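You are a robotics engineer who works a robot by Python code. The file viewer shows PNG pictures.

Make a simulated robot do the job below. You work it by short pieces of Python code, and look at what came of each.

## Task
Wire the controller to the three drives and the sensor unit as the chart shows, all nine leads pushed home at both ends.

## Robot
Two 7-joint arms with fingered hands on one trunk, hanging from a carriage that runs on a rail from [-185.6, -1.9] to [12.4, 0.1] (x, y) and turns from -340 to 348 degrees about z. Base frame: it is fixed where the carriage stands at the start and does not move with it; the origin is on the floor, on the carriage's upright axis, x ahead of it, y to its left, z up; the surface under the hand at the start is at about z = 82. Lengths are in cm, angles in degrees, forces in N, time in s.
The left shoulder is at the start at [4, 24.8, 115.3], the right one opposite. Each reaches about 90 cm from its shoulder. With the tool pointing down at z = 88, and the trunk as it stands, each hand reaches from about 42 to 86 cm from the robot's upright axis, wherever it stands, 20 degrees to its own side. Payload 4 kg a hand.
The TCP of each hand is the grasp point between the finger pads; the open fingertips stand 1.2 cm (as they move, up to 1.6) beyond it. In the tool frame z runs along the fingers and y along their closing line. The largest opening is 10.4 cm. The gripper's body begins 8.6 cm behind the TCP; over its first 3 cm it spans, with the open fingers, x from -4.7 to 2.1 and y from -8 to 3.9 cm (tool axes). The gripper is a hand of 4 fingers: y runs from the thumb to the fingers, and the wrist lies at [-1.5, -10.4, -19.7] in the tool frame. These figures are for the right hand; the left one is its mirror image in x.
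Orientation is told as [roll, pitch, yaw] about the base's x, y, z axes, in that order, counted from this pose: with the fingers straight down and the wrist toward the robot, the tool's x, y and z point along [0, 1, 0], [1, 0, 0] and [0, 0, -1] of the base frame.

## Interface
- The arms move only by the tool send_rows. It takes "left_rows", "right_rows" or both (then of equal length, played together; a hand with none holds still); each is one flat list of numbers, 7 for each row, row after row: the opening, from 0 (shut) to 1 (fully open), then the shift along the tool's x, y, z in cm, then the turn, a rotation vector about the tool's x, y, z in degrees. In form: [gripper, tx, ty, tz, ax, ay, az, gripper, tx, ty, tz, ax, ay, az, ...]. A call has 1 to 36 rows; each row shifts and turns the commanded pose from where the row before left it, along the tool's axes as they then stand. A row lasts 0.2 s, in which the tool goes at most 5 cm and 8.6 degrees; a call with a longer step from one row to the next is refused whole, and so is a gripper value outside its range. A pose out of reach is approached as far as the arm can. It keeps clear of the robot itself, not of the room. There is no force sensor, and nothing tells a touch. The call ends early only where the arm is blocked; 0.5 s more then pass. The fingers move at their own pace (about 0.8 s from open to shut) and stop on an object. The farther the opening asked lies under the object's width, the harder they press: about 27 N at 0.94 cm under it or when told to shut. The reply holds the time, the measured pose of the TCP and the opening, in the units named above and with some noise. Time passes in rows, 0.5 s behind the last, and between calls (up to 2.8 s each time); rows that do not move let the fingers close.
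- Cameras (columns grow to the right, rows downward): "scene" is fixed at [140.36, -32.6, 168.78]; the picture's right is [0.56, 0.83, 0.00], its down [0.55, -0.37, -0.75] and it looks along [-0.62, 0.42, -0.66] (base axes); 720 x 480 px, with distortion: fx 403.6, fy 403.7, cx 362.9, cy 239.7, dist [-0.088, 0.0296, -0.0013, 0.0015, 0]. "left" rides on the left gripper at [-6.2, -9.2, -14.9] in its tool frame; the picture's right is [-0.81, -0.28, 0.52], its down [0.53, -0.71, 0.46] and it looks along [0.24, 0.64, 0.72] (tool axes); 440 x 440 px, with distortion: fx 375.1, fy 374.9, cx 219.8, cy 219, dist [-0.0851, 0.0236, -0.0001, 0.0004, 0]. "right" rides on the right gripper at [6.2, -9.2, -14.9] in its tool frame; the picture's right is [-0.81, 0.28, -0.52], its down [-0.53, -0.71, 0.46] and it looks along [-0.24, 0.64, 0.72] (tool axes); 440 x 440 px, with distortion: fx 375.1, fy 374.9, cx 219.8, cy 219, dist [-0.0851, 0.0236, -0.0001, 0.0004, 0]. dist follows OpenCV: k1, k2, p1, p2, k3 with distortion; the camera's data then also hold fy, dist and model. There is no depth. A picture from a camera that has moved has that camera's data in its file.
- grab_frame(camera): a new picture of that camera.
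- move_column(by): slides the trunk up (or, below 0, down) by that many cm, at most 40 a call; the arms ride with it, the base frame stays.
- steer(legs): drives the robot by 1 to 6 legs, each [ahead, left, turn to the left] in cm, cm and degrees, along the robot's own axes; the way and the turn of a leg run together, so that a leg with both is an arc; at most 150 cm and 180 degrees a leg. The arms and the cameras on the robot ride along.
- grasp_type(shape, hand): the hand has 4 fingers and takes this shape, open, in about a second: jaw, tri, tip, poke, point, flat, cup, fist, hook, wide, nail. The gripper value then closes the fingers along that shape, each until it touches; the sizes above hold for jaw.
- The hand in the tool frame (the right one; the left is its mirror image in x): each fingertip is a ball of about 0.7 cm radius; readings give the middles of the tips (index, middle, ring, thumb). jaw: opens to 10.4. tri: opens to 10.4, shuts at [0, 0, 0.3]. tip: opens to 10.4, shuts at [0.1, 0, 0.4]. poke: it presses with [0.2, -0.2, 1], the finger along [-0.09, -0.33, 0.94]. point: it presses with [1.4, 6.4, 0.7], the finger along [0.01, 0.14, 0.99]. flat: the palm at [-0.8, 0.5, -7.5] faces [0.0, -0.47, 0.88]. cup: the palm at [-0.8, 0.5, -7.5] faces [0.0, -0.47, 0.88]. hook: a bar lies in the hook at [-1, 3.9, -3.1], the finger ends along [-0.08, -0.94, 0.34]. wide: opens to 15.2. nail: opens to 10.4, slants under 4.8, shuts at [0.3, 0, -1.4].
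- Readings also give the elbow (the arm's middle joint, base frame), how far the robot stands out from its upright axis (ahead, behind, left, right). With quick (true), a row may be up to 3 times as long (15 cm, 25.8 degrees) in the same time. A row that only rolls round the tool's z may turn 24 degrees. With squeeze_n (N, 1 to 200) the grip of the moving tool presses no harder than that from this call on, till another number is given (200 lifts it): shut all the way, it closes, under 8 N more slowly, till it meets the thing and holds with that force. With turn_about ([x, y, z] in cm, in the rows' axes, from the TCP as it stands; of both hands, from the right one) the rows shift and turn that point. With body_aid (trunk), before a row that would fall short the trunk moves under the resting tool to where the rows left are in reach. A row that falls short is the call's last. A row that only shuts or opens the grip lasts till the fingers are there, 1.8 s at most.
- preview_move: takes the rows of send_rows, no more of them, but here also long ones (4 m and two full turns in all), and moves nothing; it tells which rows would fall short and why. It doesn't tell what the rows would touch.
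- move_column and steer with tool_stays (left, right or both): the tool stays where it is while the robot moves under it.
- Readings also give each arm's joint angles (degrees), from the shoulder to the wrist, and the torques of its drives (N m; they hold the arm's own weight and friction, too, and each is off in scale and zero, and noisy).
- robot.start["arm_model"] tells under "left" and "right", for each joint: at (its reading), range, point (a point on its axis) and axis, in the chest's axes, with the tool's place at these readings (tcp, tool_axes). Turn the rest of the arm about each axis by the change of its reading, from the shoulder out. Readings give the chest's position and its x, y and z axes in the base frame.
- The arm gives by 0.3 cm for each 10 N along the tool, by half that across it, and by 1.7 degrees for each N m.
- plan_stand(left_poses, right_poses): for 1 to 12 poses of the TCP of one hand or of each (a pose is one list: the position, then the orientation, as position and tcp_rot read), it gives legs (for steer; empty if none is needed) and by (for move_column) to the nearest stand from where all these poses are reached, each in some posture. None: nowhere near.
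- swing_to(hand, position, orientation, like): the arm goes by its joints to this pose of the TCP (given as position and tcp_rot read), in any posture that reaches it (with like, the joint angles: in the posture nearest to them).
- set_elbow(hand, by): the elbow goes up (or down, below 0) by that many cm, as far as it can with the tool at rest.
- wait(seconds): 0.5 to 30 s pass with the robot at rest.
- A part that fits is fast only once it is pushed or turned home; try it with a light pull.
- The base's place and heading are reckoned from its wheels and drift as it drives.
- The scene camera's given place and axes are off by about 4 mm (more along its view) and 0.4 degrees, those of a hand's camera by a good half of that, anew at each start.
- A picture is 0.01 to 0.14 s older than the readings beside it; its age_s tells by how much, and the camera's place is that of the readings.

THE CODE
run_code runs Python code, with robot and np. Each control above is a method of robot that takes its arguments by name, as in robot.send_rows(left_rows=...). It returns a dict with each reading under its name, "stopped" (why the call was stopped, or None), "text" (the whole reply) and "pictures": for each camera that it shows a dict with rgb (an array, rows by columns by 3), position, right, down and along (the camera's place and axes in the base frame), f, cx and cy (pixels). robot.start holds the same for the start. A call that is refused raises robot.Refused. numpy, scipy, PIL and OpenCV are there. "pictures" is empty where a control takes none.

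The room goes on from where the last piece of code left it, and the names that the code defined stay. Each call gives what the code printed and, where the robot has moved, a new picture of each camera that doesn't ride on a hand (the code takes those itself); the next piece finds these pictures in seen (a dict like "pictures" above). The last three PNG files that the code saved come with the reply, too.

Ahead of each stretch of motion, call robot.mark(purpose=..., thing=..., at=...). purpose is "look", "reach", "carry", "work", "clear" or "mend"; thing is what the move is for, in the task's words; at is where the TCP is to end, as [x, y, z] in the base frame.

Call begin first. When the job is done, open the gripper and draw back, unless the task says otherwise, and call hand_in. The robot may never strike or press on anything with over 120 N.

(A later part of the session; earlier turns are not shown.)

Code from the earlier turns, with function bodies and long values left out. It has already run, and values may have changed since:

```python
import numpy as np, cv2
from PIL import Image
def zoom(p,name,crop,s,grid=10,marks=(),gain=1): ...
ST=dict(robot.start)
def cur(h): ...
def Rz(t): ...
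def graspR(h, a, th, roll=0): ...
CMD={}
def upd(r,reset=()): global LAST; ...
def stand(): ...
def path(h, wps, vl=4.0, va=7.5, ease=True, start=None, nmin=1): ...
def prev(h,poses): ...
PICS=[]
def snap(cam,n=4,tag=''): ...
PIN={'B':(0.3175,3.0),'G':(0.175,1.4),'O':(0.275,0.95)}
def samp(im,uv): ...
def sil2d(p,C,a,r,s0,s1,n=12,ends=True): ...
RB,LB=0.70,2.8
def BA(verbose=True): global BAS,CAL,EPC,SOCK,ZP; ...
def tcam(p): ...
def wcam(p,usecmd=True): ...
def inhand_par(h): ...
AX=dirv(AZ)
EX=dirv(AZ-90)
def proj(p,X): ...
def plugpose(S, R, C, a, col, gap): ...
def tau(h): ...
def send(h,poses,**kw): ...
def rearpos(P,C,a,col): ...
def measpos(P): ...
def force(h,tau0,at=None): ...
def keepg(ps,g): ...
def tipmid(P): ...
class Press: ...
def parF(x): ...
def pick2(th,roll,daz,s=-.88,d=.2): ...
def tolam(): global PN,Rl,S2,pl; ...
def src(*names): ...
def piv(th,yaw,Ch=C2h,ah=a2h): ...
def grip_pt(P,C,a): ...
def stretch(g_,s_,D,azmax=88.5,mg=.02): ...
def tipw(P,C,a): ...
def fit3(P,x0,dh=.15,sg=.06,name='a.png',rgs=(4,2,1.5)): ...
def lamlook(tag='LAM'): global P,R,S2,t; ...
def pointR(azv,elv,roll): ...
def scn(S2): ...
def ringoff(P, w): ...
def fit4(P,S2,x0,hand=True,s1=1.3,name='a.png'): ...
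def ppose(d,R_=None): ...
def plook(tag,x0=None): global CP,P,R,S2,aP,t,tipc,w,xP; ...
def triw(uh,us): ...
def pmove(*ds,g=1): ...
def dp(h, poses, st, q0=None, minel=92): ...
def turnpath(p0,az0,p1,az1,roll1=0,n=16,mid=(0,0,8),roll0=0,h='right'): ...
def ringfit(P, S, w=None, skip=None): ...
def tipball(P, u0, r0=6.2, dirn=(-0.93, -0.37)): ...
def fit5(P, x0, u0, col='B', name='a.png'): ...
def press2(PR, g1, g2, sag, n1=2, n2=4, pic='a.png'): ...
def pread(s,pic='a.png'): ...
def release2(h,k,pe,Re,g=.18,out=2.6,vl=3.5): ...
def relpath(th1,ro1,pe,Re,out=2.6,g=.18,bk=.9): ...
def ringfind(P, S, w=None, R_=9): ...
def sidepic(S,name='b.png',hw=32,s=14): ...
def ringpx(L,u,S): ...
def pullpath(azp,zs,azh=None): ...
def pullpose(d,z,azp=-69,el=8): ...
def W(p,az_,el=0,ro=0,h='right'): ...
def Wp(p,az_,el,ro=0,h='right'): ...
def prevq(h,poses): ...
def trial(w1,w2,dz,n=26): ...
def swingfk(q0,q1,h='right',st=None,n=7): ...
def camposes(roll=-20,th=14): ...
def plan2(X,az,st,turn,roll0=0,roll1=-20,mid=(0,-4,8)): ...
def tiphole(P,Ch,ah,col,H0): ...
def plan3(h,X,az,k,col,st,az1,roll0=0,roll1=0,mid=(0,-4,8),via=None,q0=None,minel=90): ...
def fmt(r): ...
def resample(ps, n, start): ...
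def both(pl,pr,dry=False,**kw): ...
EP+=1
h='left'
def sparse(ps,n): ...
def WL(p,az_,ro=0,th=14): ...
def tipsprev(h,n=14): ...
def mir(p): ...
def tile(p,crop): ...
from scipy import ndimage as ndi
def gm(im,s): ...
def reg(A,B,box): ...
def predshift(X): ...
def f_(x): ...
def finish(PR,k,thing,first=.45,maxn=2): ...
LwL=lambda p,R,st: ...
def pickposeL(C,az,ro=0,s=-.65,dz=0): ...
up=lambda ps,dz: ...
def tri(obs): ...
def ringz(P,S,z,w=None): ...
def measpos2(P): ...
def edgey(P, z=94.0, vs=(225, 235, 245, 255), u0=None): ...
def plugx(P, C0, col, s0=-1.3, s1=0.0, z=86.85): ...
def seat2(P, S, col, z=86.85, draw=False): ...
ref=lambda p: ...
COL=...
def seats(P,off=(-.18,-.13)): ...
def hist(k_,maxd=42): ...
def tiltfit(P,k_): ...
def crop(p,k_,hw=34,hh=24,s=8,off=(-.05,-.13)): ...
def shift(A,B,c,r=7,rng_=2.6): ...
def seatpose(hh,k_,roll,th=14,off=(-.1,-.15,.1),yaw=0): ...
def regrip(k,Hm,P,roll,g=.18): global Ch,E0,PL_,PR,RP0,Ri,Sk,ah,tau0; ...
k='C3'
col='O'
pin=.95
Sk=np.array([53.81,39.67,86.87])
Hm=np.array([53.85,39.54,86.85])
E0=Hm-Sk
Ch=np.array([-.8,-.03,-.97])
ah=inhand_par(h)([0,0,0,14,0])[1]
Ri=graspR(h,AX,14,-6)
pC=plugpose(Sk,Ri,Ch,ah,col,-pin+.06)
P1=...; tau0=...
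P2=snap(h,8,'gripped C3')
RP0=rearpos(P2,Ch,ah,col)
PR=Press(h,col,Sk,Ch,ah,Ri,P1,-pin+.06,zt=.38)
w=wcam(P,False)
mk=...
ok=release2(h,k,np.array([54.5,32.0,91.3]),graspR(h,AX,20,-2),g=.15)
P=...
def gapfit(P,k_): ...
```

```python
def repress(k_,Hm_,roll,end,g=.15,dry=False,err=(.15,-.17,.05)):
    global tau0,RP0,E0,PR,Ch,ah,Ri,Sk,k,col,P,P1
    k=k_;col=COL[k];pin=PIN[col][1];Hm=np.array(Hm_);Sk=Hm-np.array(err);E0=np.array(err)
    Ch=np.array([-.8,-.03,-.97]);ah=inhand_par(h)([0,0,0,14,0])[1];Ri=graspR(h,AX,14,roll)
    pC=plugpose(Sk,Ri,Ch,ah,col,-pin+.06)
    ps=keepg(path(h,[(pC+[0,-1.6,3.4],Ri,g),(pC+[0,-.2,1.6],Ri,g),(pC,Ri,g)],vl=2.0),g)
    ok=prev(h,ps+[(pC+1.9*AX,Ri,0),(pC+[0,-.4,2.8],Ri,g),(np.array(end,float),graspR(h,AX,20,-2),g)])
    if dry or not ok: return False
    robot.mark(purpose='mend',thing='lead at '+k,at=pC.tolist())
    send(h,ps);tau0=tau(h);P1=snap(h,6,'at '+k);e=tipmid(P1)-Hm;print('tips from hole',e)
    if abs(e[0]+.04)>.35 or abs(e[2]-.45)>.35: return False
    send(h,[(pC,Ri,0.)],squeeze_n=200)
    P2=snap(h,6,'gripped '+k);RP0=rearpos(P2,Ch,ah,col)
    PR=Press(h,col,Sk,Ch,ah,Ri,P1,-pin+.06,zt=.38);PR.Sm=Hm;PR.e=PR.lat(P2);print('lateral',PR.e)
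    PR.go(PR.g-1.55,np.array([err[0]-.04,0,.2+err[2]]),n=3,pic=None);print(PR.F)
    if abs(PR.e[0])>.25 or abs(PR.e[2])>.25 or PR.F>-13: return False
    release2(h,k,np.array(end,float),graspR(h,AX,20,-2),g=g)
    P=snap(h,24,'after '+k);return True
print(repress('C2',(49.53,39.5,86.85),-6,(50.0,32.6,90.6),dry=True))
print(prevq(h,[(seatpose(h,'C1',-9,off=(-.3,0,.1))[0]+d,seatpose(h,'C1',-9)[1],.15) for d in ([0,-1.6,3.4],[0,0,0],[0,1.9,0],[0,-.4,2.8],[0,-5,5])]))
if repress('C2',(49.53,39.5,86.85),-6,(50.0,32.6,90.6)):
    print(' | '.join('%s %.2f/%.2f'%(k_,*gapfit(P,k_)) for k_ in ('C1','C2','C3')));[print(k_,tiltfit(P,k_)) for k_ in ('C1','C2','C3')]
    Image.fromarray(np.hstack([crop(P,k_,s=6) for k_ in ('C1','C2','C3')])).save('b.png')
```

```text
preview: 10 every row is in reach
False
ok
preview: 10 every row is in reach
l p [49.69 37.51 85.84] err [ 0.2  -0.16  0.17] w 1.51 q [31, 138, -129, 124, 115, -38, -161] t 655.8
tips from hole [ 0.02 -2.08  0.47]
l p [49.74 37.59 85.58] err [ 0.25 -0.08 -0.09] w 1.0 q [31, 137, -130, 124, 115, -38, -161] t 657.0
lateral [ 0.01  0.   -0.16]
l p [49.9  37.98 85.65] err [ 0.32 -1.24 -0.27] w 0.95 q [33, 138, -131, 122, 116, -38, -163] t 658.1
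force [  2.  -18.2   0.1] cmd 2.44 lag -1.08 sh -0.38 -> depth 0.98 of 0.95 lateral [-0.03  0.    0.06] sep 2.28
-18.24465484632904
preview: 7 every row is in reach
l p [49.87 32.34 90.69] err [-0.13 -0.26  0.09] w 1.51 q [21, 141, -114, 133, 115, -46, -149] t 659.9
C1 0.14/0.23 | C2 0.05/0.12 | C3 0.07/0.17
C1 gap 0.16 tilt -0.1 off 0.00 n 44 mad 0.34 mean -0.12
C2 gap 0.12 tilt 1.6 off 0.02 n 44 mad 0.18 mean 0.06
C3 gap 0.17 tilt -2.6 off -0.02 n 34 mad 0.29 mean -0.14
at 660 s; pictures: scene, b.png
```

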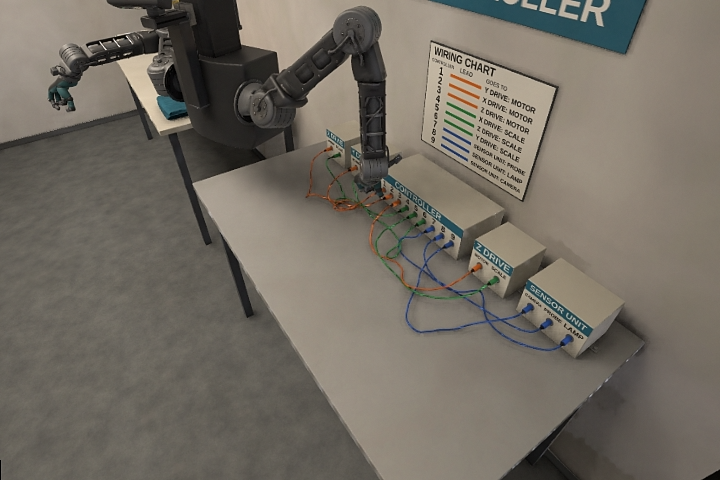

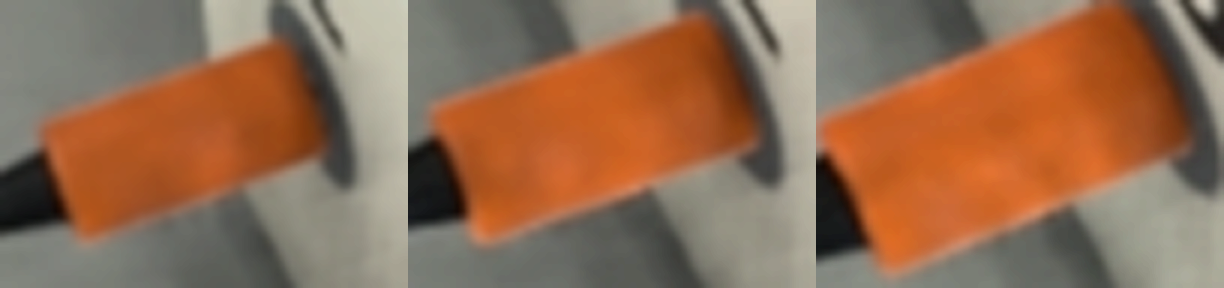

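```python
if repress('C1',(45.21,39.46,86.85),-13,(45.0,32.6,90.6),err=(.17,-.15,.08)):
    print(' | '.join('%s %.2f/%.2f'%(k_,*gapfit(P,k_)) for k_ in ('C1','C2','C3')));[print(k_,tiltfit(P,k_)) for k_ in ('C1','C2','C3')]
    Image.fromarray(np.hstack([crop(P,k_,s=6) for k_ in ('C1','C2','C3')])).save('b.png')
    Image.fromarray(np.clip(cv2.resize(P['rgb'],(880,880),interpolation=cv2.INTER_CUBIC)*1.5,0,255).astype(np.uint8)).save('a.png');print(ST['left_elbow'])
```

```text
preview: 10 every row is in reach
l p [45.45 37.51 85.67] err [ 0.16 -0.1   0.01] w 1.51 q [22, 134, -136, 132, 111, -14, -158] t 661.7
tips from hole [-0.19 -2.09  0.15]
l p [45.5  37.49 85.71] err [ 0.21 -0.12  0.05] w 0.66 q [22, 134, -135, 132, 111, -14, -157] t 663.0
lateral [ 0.05  0.   -0.05]
l p [45.42 37.82 85.66] err [ 0.02 -1.34 -0.28] w 0.58 q [24, 136, -137, 130, 112, -17, -161] t 664.0
force [ -0.6 -17.8   0.6] cmd 2.44 lag -1.17 sh -0.40 -> depth 0.87 of 0.95 lateral [-0.07  0.   -0.18] sep 2.23
-17.763214400150602
preview: 7 every row is in reach
l p [45.04 32.3  90.4 ] err [ 0.04 -0.3  -0.2 ] w 1.59 q [10, 138, -115, 140, 115, -32, -149] t 665.8
C1 0.06/0.12 | C2 0.05/0.12 | C3 0.01/-0.29
C1 gap 0.06 tilt 0.4 off 0.04 n 43 mad 0.25 mean -0.00
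C2 gap 0.11 tilt 2.1 off 0.01 n 37 mad 0.31 mean -0.20
C3 gap -0.02 tilt 29.3 off 1.01 n 1 mad 0.00 mean -0.00
[56.57, 19.81, 143.54]
at 666 s; pictures: scene, b.png, a.png
```

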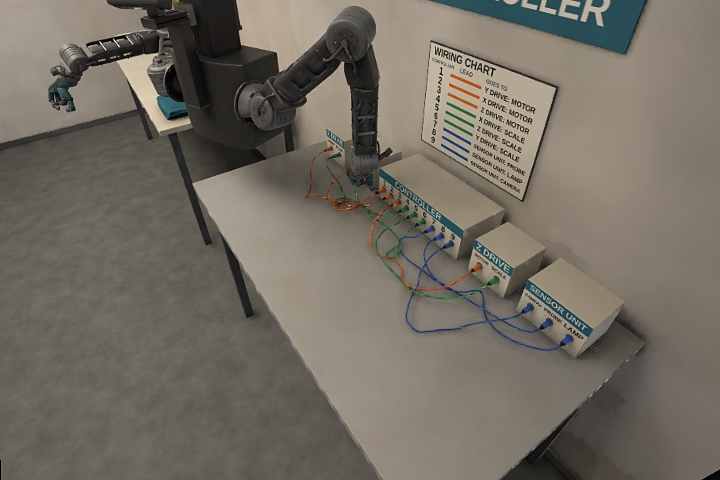

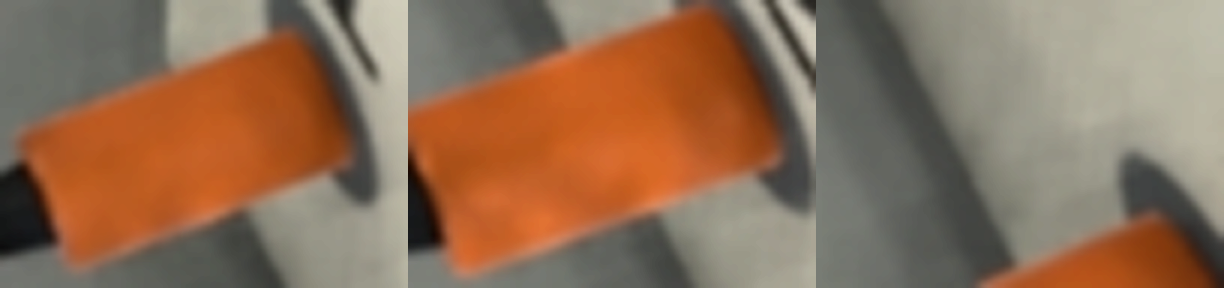

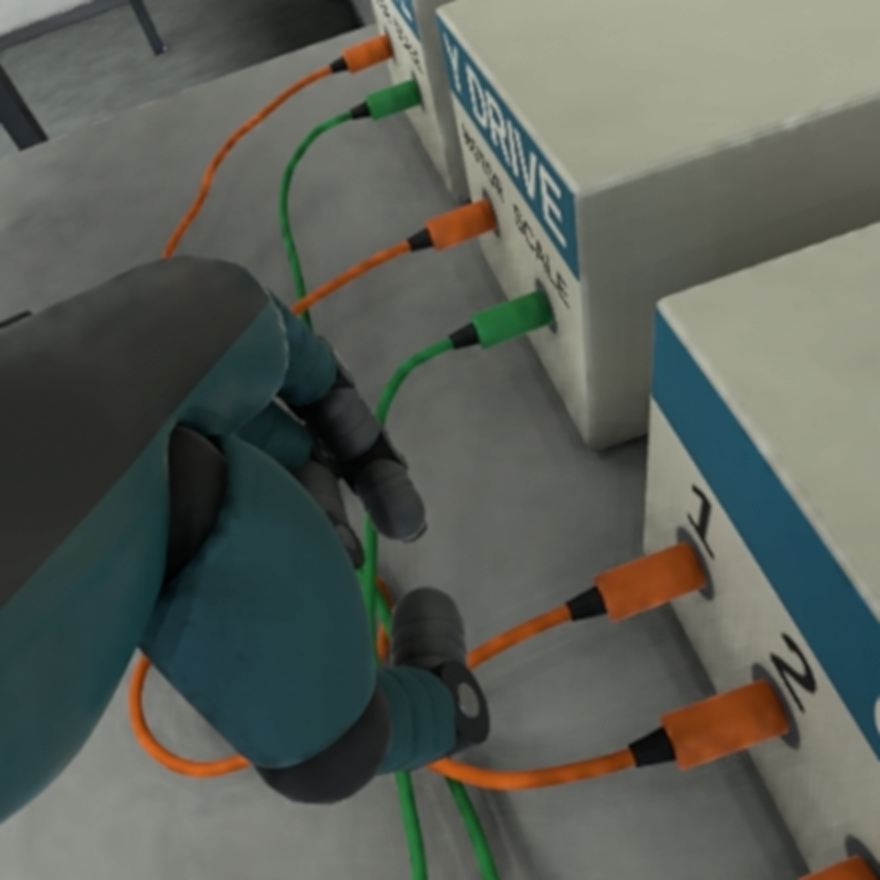

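```python
st=stand();dv=Rz(-st[2])@np.array([-40,-.4,0]);print(dv)
robot.mark(purpose='mend',thing='orange lead 2 at X drive MOTOR',at=[8.8,37.6,85.7])
r=robot.steer(legs=[[float(dv[0]),float(dv[1]),0]]);upd(r,['left','right']);EP+=1;print(r['stopped'],stand(),ST['left_position'])
P=snap(h,24,'before XM');seats(P,off=(-.1,-.1))
for k_ in ('XM','XS'):
    try: print(k_,'%.2f/%.2f'%gapfit(P,k_),tiltfit(P,k_))
    except Exception as e: print(k_,e)
Image.fromarray(np.clip(cv2.resize(P['rgb'],(880,880),interpolation=cv2.INTER_CUBIC)*1.5,0,255).astype(np.uint8)).save('a.png')
```

```text
[-14.97 -37.09   0.  ]
None (-27.12, -0.25, np.float64(-67.26334086929397), 122.01) [5.81, 32.17, 90.52]
XM dist 22 ring [ 0.06 -0.1 ] stands out 2.92 +- 0.03
XM 0.06/0.13 gap 0.13 tilt -2.7 off 0.03 n 38 mad 0.26 mean -0.17
XS 0.30/-0.30 gap 0.00 tilt 0.0 off 0.00 n 0 mad -1.00 mean 0.00
at 669 s; pictures: scene, a.png
```

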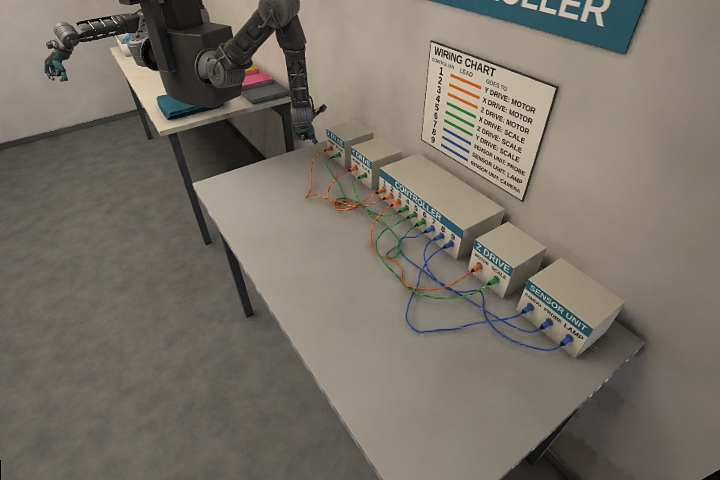

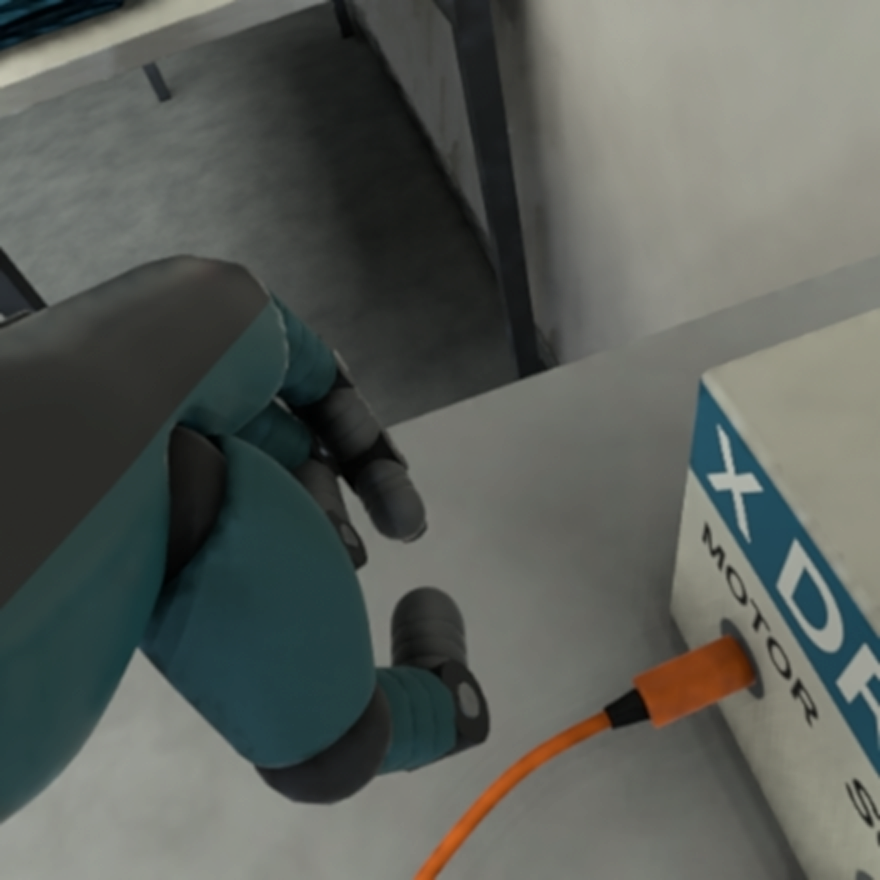

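```python
k='XM';col='O';pin=.95;g=.17
H_=seat2(P,SOCK[k]+[0,-.1,.1],col)[0];Hm=H_+[-.05,-.02,0];print(Hm)
Tq,_=tipsprev(h,6);offs=CMD[h][1]@(Tq[[0,3]].mean(0)-np.array([-.28,-.05,-1.45]));print('true command - mine',offs)
err=np.array([.15,-.12,.05])+np.clip(offs,-.3,.3)*.7;Sk=Hm-err;E0=err
Ch=np.array([-.8,-.03,-.97]);ah=inhand_par(h)([0,0,0,14,0])[1];Ri=graspR(h,AX,14,-6)
pC=plugpose(Sk,Ri,Ch,ah,col,-pin+.06)
ps=keepg(path(h,[(pC+[0,-1.6,3.4],Ri,g),(pC+[0,-.2,1.6],Ri,g),(pC,Ri,g)],vl=2.0),g)
if prev(h,ps+[(pC+1.9*AX,Ri,0),(pC+[0,-.4,2.8],Ri,g),(np.array([10,32.4,90.6]),graspR(h,AX,20,-2),g)]):
    send(h,ps);tau0=tau(h);P1=snap(h,8,'at XM');e=tipmid(P1)-Hm;print('tips from hole',e,'plug x',plugx(P1,Hm-1.48*AX,'O',-1.1,.3)[0],Hm[0]);E0=(E0+measpos(P1)-P1['cmd'][0])/2
    zoom(P1,'b.png',(160,200,300,340),6,gain=2.1,grid=20,marks=list(sil2d(tcam(P1),Ch,ah,RB,-LB/2,LB/2)[0])+[tuple(u)+((0,255,255),) for u in sil2d(wcam(P1,False),Hm-1.48*AX,AX,RB,-LB/2,LB/2)[0]])
```

```text
[ 8.87 39.1  86.85]
true command - mine [-0.14  0.04 -0.18]
preview: 9 every row is in reach
l p [ 8.66 37.34 85.65] err [-0.27  0.14 -0.14] w 1.69 q [25, 134, -129, 126, 119, -31, -164] t 670.2
tips from hole [-0.36 -1.86  0.14] plug x 8.748 8.86971808246242
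at 670 s; pictures: scene, b.png
```

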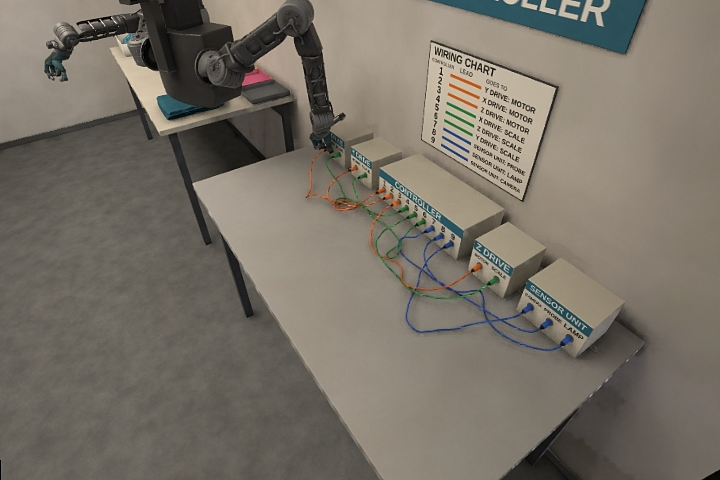

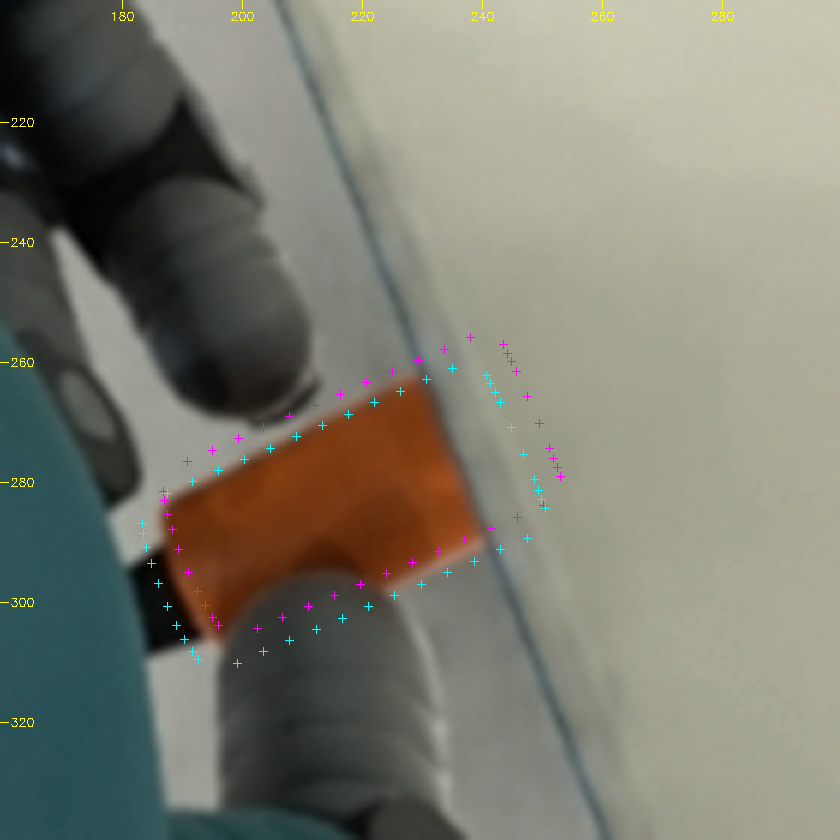

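```python
o=np.array([.17,0,.17]);Hm=Hm+[-.12,0,0];E0[1]=.1
send(h,[(pC+o,Ri,g),(pC+o,Ri,0.)],squeeze_n=200)
P2=snap(h,6,'gripped '+k);RP0=rearpos(P2,Ch,ah,col)
PR=Press(h,col,Sk,Ch,ah,Ri,P1,-pin+.06,zt=.38);PR.Sm=Hm;PR.o=o;PR.e=PR.lat(P2);print('lateral',PR.e)
PR.go(PR.g-1.4,np.clip(-PR.e*.5,-.1,.1)+np.array([.1,0,.2]),n=3,pic=None);print(PR.F)
P=snap(h,6,'feed');zoom(P,'b.png',(160,200,300,320),7,gain=2.0,grid=20,marks=list(sil2d(tcam(P),PR.Ch-PR.slip*PR.ah,PR.ah,RB,-LB/2,LB/2)[0]));
```

```text
l p [ 9.02 37.21 85.79] err [-0.08  0.01 -0.17] w 0.64 q [25, 134, -129, 126, 119, -31, -164] t 671.7
lateral [ 0.2   0.   -0.01]
l p [ 8.88 37.53 85.81] err [-0.2  -1.07 -0.36] w 0.62 q [26, 135, -130, 125, 121, -32, -166] t 672.7
force [ -1.9 -17.8   1.4] cmd 2.29 lag -1.18 sh -0.29 -> depth 0.82 of 0.95 lateral [0.05 0.   0.05] sep 2.27
-17.740055098513768
at 673 s; pictures: scene, b.png
```

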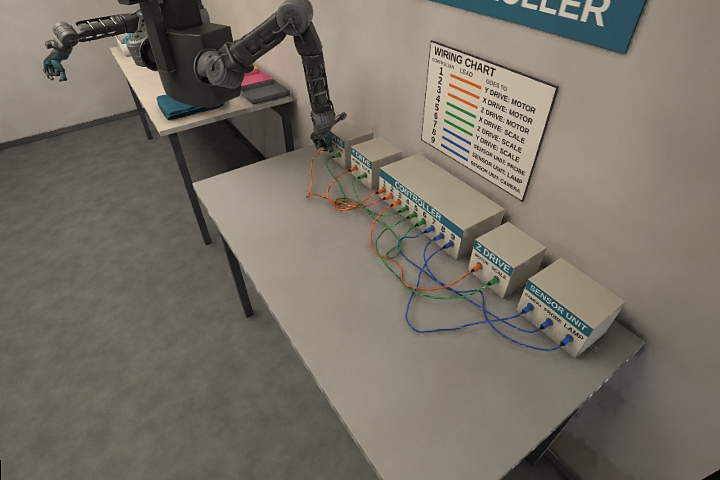

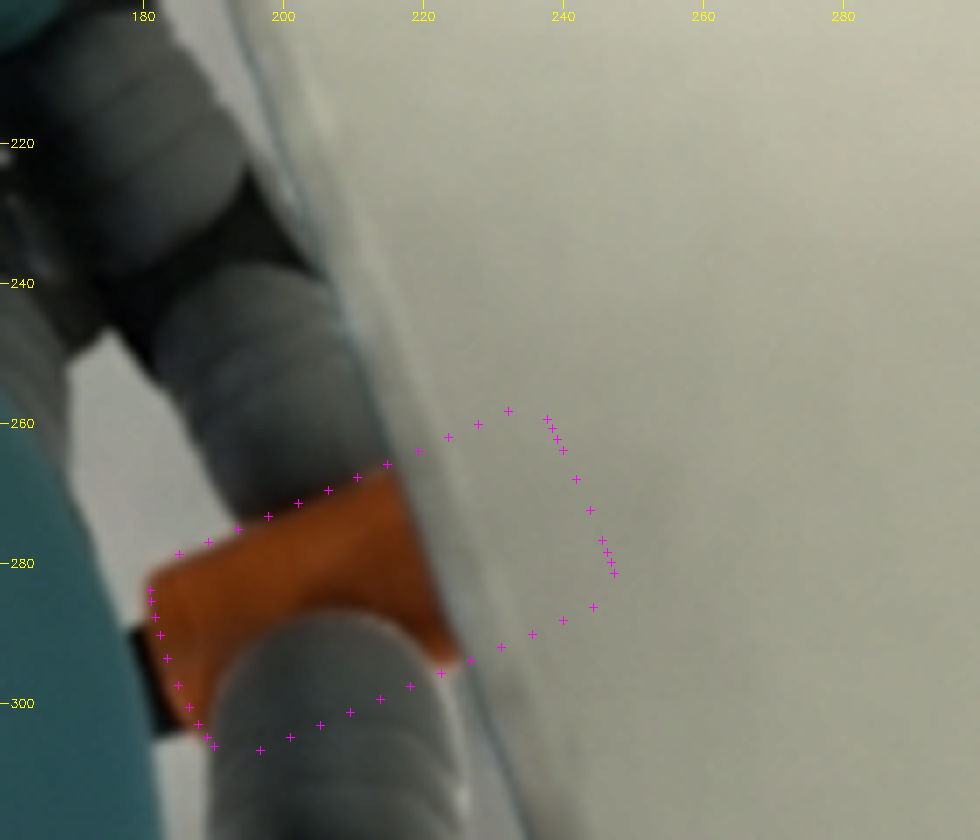

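```python
ok=release2(h,k,np.array([13,31.5,91.3]),graspR(h,AX,20,-2),g=.17);print(ok)
if ok:
    P=snap(h,24,'after XM');seats(P,off=(0,-.1))
    for k_ in ('XM','XS'): print(k_,'%.2f/%.2f'%gapfit(P,k_),tiltfit(P,k_))
    Image.fromarray(np.clip(cv2.resize(P['rgb'],(880,880),interpolation=cv2.INTER_CUBIC)*1.5,0,255).astype(np.uint8)).save('a.png')
    S=snap('scene',24,'all');zoom(S,'b.png',(295,125,455,310),6,gain=1.35,grid=0);zoom(S,'c.png',(360,190,600,365),5,gain=1.35,grid=0)
```

```text
preview: 7 every row is in reach
l p [12.87 31.6  91.23] err [-0.13  0.1  -0.07] w 1.73 q [14, 140, -107, 131, 124, -46, -154] t 674.5
True
XM dist 25 ring [-0.12 -0.04] stands out 2.87 +- 0.01
XS dist 23 ring [-0.13 -0.05] stands out 2.92 +- 0.02
XM 0.01/0.07 gap 0.07 tilt 0.2 off 0.01 n 44 mad 0.46 mean -0.12
XS 0.04/0.11 gap 0.11 tilt -1.3 off -0.02 n 44 mad 0.72 mean -0.07
at 674 s; pictures: scene, a.png, b.png, c.png
```

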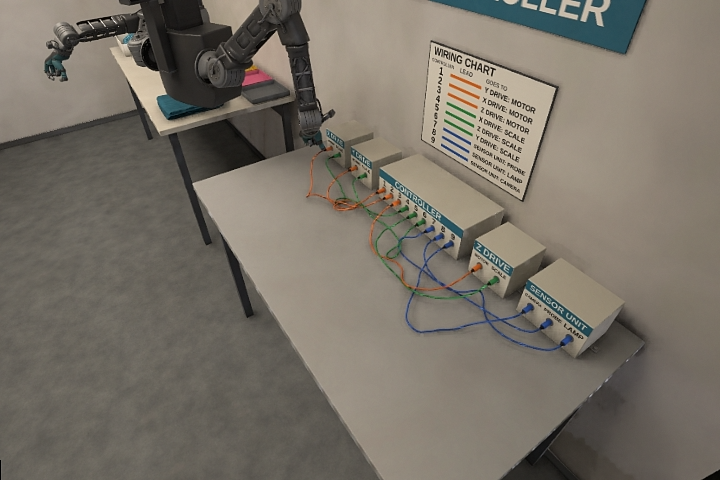

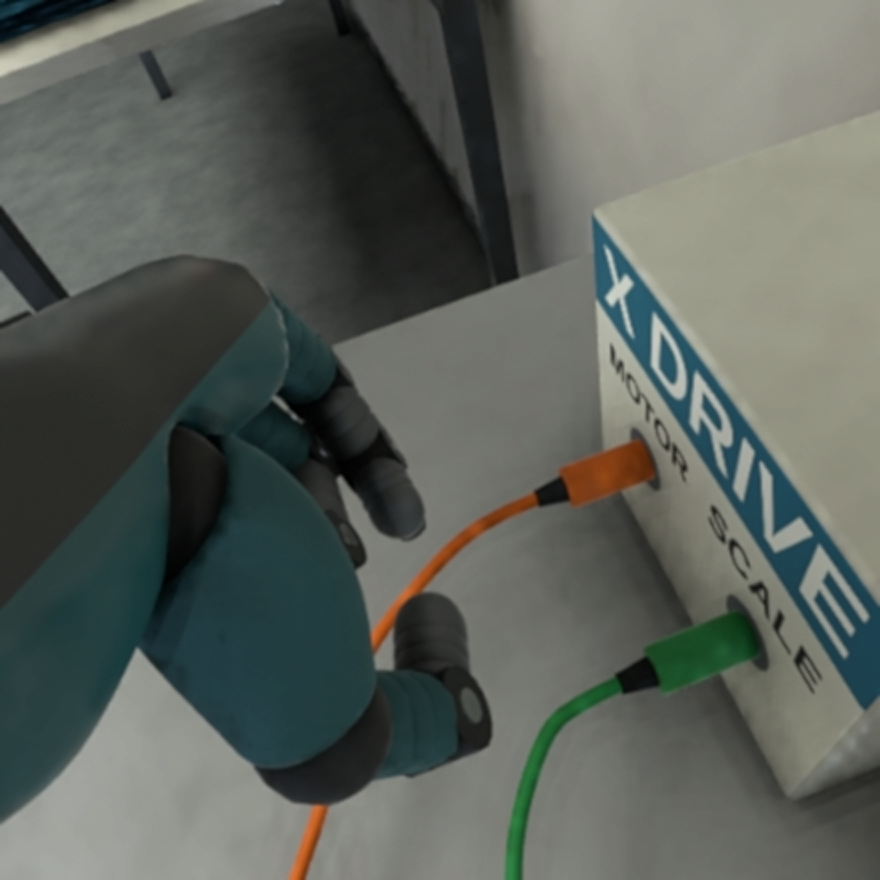

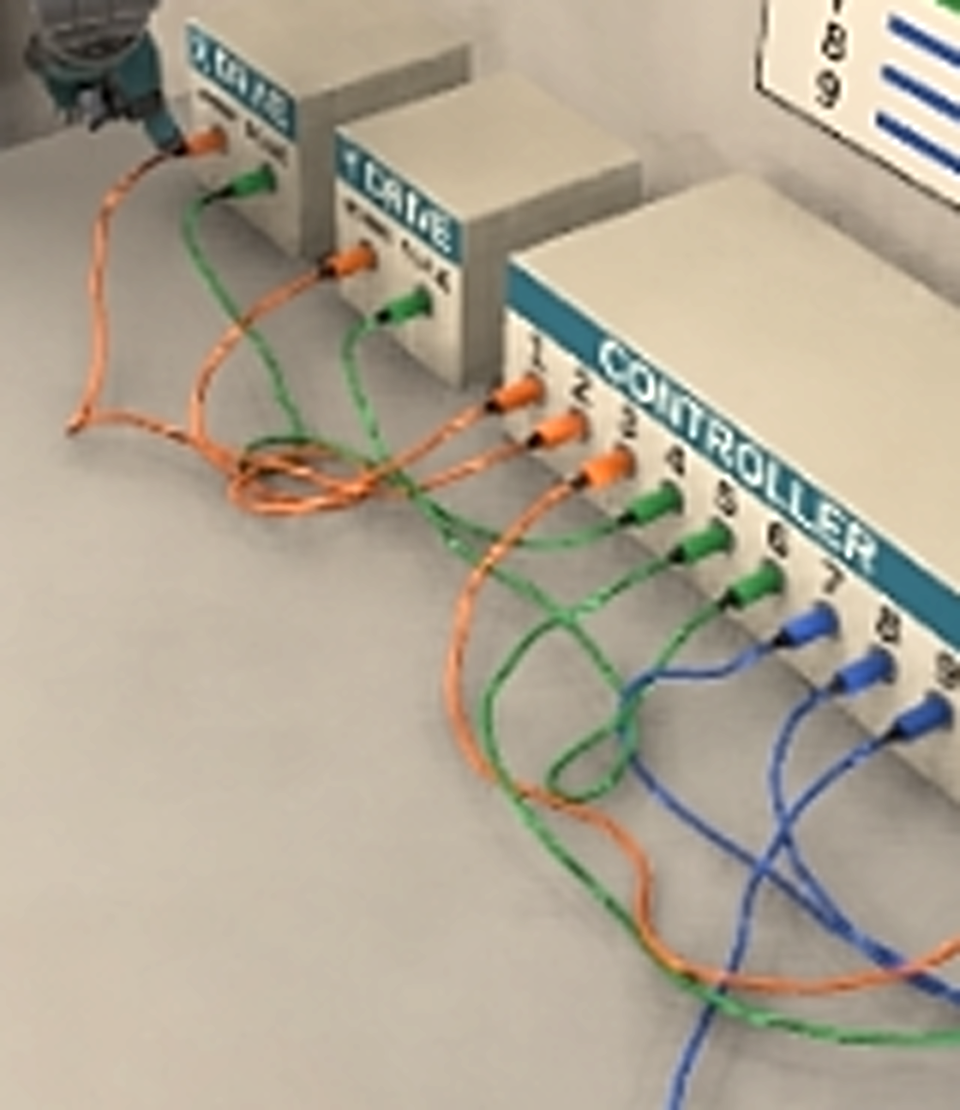

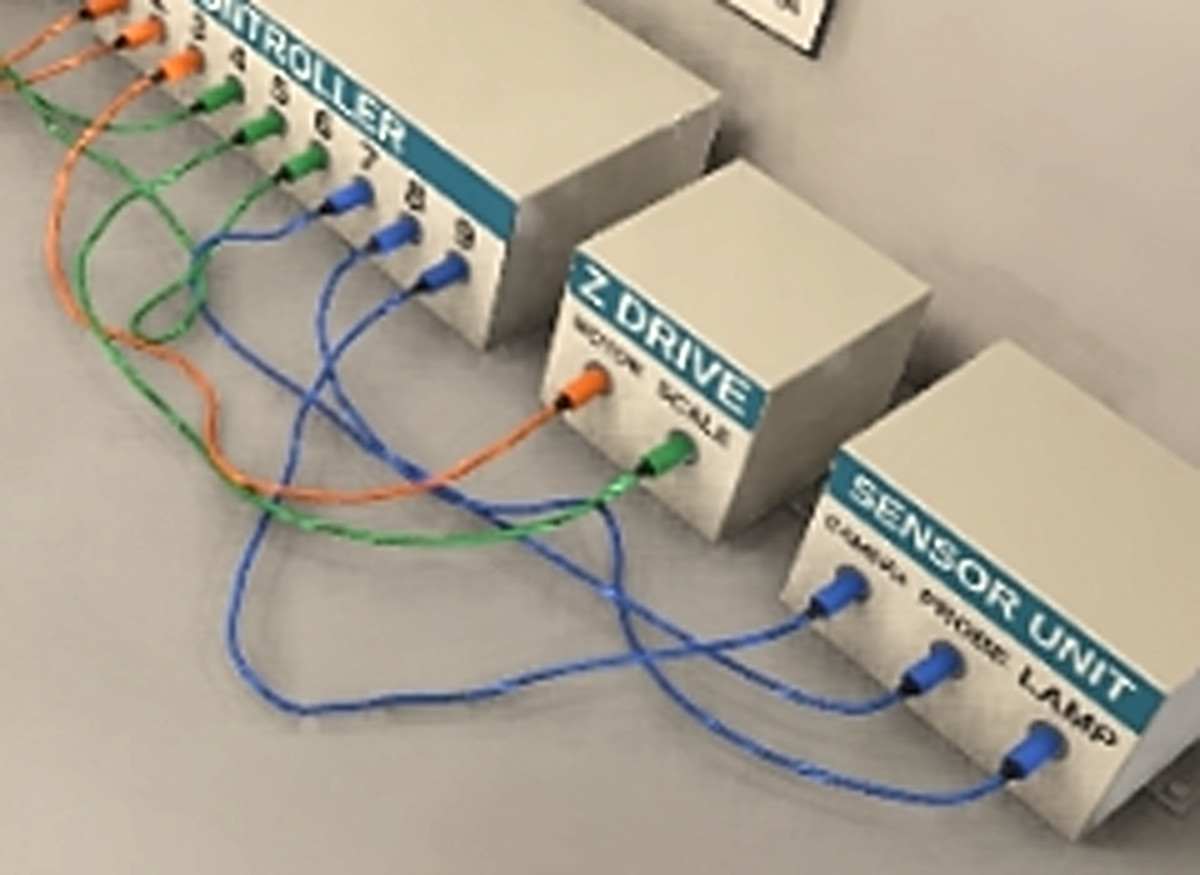

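```python
import inspect
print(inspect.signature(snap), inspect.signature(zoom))
p0,R0=CMD['left']
print(cur('left'), cur('right'))
for tgt in [(13,28,105),(18,26,104),(22,22,104),(20,28,108),(25,20,106)]:
    ps=path('left',[(p0+np.array([0.5,-1,4]),R0,0.3),(np.array(tgt,float),R0,1.0)])
    print(tgt); prev('left',ps)
r=robot.grab_frame(camera='scene')
from PIL import Image
im=Image.fromarray(r['pictures']['scene']['rgb']).resize((1440,960),Image.LANCZOS);im.save('/tmp/s_final0.png')
```

```text
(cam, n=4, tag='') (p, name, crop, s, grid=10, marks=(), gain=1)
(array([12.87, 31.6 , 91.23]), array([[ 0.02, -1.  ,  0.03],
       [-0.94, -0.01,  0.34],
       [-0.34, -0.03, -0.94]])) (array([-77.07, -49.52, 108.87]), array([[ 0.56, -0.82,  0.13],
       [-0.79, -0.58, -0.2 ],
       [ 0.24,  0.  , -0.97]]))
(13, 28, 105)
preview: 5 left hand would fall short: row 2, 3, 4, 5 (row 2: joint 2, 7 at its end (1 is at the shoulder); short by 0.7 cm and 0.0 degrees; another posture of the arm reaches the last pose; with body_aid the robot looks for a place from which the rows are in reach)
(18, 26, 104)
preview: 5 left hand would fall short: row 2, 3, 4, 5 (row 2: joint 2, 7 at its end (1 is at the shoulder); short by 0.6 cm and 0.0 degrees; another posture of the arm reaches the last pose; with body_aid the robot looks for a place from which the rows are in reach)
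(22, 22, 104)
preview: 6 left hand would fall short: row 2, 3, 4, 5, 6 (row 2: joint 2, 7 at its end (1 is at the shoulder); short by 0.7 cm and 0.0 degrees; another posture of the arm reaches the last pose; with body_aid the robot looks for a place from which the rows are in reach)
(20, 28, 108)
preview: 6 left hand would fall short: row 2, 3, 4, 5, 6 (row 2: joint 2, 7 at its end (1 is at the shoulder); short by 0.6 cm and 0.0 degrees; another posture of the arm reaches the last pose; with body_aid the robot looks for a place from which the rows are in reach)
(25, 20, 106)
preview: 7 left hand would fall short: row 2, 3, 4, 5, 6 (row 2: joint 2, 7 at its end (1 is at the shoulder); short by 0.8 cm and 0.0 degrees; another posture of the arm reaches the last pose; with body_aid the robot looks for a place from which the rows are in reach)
at 674 s; pictures: scene, s_final0.png
```

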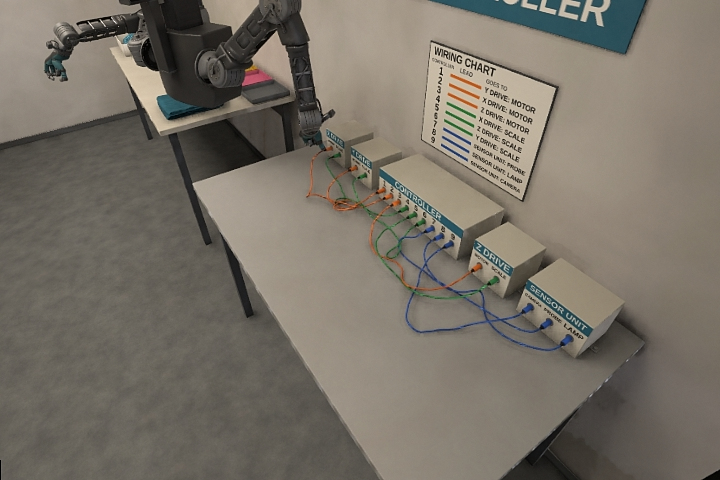

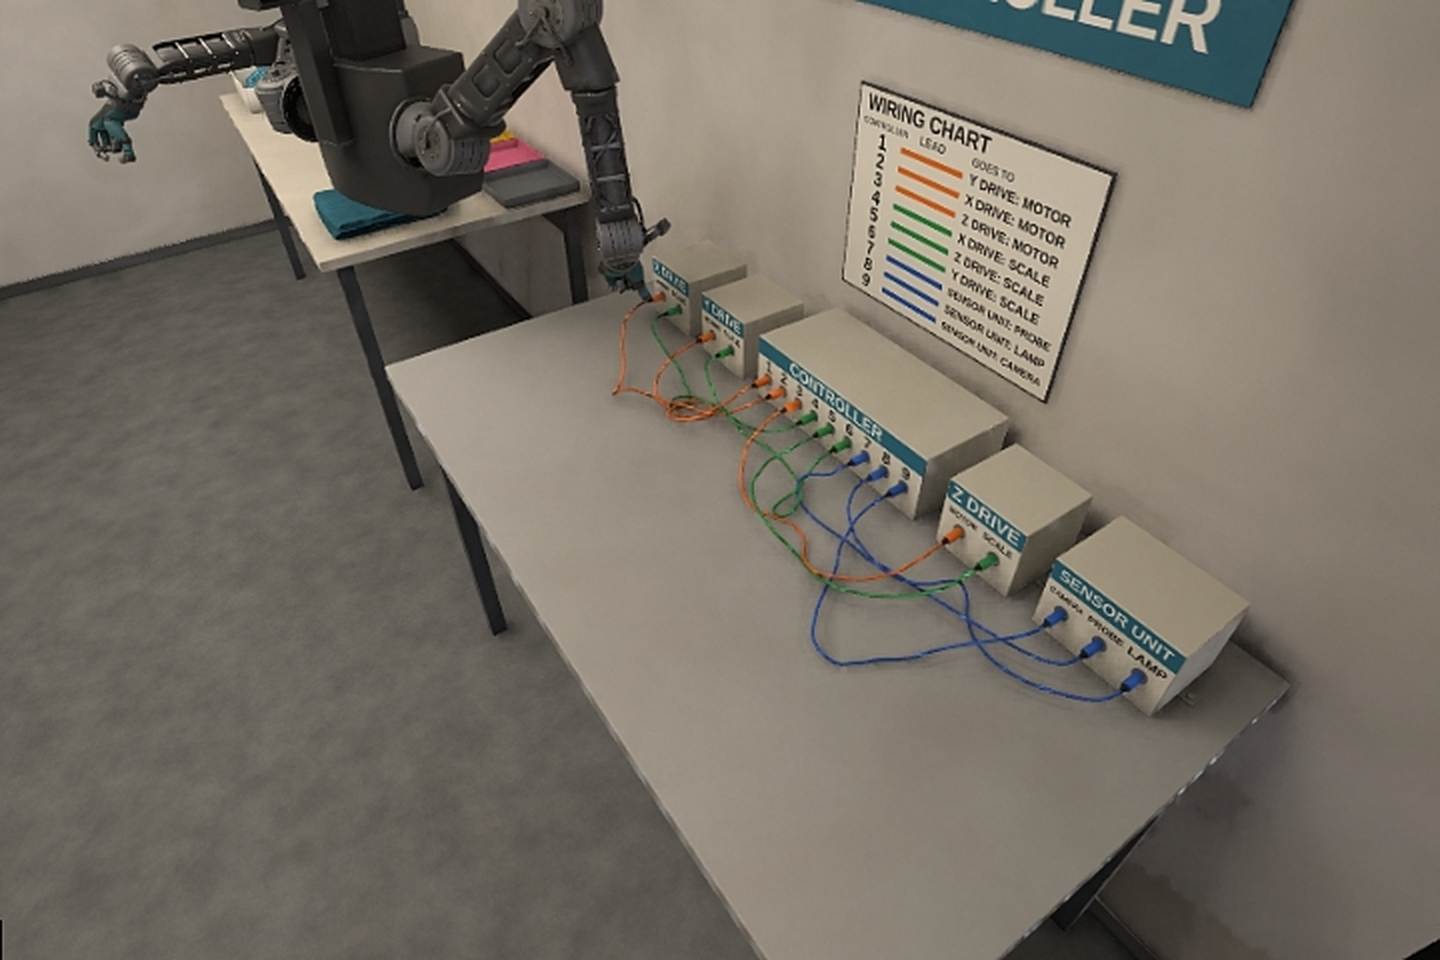

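```python
print(ST['left_elbow'],ST['right_elbow'])
assert ST['left_elbow'][1]<52
robot.mark(purpose='clear',thing='leads',at=[12.9,31.6,109.2])
r=robot.move_column(by=18);upd(r,['left','right']);print(r['text'][:900])
p0,R0=CMD['left'];print(p0)
for d in [(0,0,0),(4,-3,0),(6,-6,0),(8,-4,0),(8,-8,-1),(10,-6,0)]:
    ps=path('left',[(p0+np.array(d,float),R0,1.0)]);print(d);prev('left',ps)
```

```text
[15.97, 20.68, 144.1] [-79.23, -3.96, 126.48]
time: 677.2
left_position: [12.89, 31.61, 109.17]
left_tcp_rot: [-20.1, 1.9, -179.3]
left_gripper_width: 1.76
left_shape: nail
left_fingertips: [[-0.27, 1.6, -1.36], [0.79, -0.31, -4.85], [2.47, -0.73, -5.56], [-0.24, -1.76, -1.5]]
left_joint angles: [13.8, 140.4, -107.4, 131.4, 124.3, -45.5, -154.6]
left_joint torques: [-4.55, 11.33, -0.67, -1.24, 0.15, -0.93, -0.09]
left_elbow: [15.69, 20.78, 161.77]
right_position: [-76.84, -49.47, 126.94]
right_tcp_rot: [13.7, -0.2, -145.0]
right_gripper_width: 4.11
right_shape: nail
right_fingertips: [[0.24, 2.81, -1.32], [-0.83, -0.23, -4.65], [-2.53, -0.64, -5.53], [0.14, -2.79, -1.46]]
right_joint angles: [80.8, 135.4, -75.5, 129.2, -113.2, 70.6, -97.7]
right_joint torques: [-3.35, 0.95, 8.57, -2.15, -0.35, -0.39, -0.05]
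right_elbow: [-79.6, -4.14, 143.68]
trunk travel left (down, up): [-52.2, 24.1]
robot x, y, heading: [-26.76, -0.46, -67.3]
sta
[ 12.89  31.61 109.17]
(0, 0, 0)
preview: 5 every row is in reach
(4, -3, 0)
preview: 5 every row is in reach
(6, -6, 0)
preview: 5 every row is in reach
(8, -4, 0)
preview: 5 every row is in reach
(8, -8, -1)
preview: 5 every row is in reach
(10, -6, 0)
preview: 5 every row is in reach
at 677 s; pictures: scene
```

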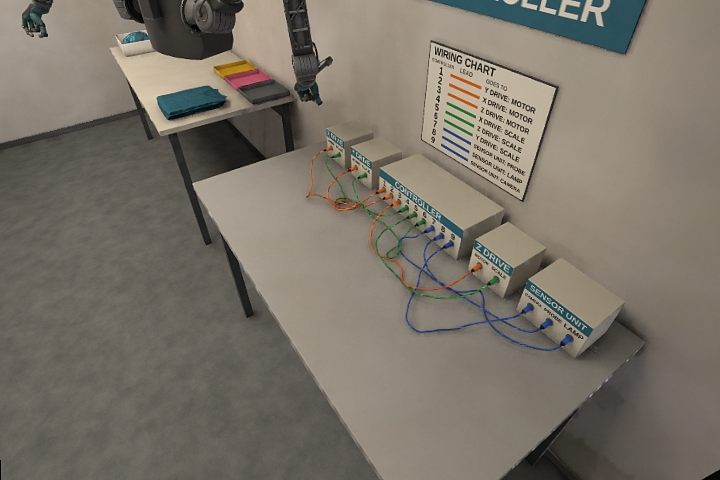

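```python
p0,R0=CMD['left'];pr0,Rr0=CMD['right']
tgt=p0+np.array([6,-6,0])
robot.mark(purpose='clear',thing='leads',at=[float(v) for v in tgt])
r=both(path('left',[(tgt,R0,1.0)]),path('right',[(pr0,Rr0,1.0)]))
print(ST['left_gripper_width'],ST['right_gripper_width'],ST['left_position'],ST['right_position'])
fr=[robot.grab_frame(camera='scene')['pictures']['scene']['rgb'].astype(float) for _ in range(6)]
a=np.mean(fr,0).clip(0,255).astype('uint8')
Image.fromarray(a[110:370,285:615]).resize((1650,1300),Image.LANCZOS).save('/tmp/s_final1.png')
```

```text
5 every row is in reach
left fingertips at the last pose, as now bent (base frame): [[17.2, 25.3, 110.6], [19.1, 23.2, 113.5], [19.5, 21.3, 113.6], [20.5, 25.3, 110.8]]
right fingertips at the last pose, as now bent (base frame): [[-79.2, -51.1, 128.3], [-77.6, -47.9, 131.3], [-78.4, -46.1, 131.7], [-74.6, -47.8, 128.5]]
stopped None []
left err [-0.05 -0.21  0.15] [13.9, 137.1, -93.0, 126.8, 129.3, -55.0, -147.6] [17.72, 19.94, 161.08]
right err [ 0.   -0.01  0.03] [80.8, 135.4, -75.8, 129.2, -113.5, 70.4, -97.5] [-79.41, -4.42, 143.88]
9.77 9.68 [18.84, 25.4, 109.32] [-76.84, -49.48, 126.97]
at 680 s; pictures: scene, s_final1.png
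```

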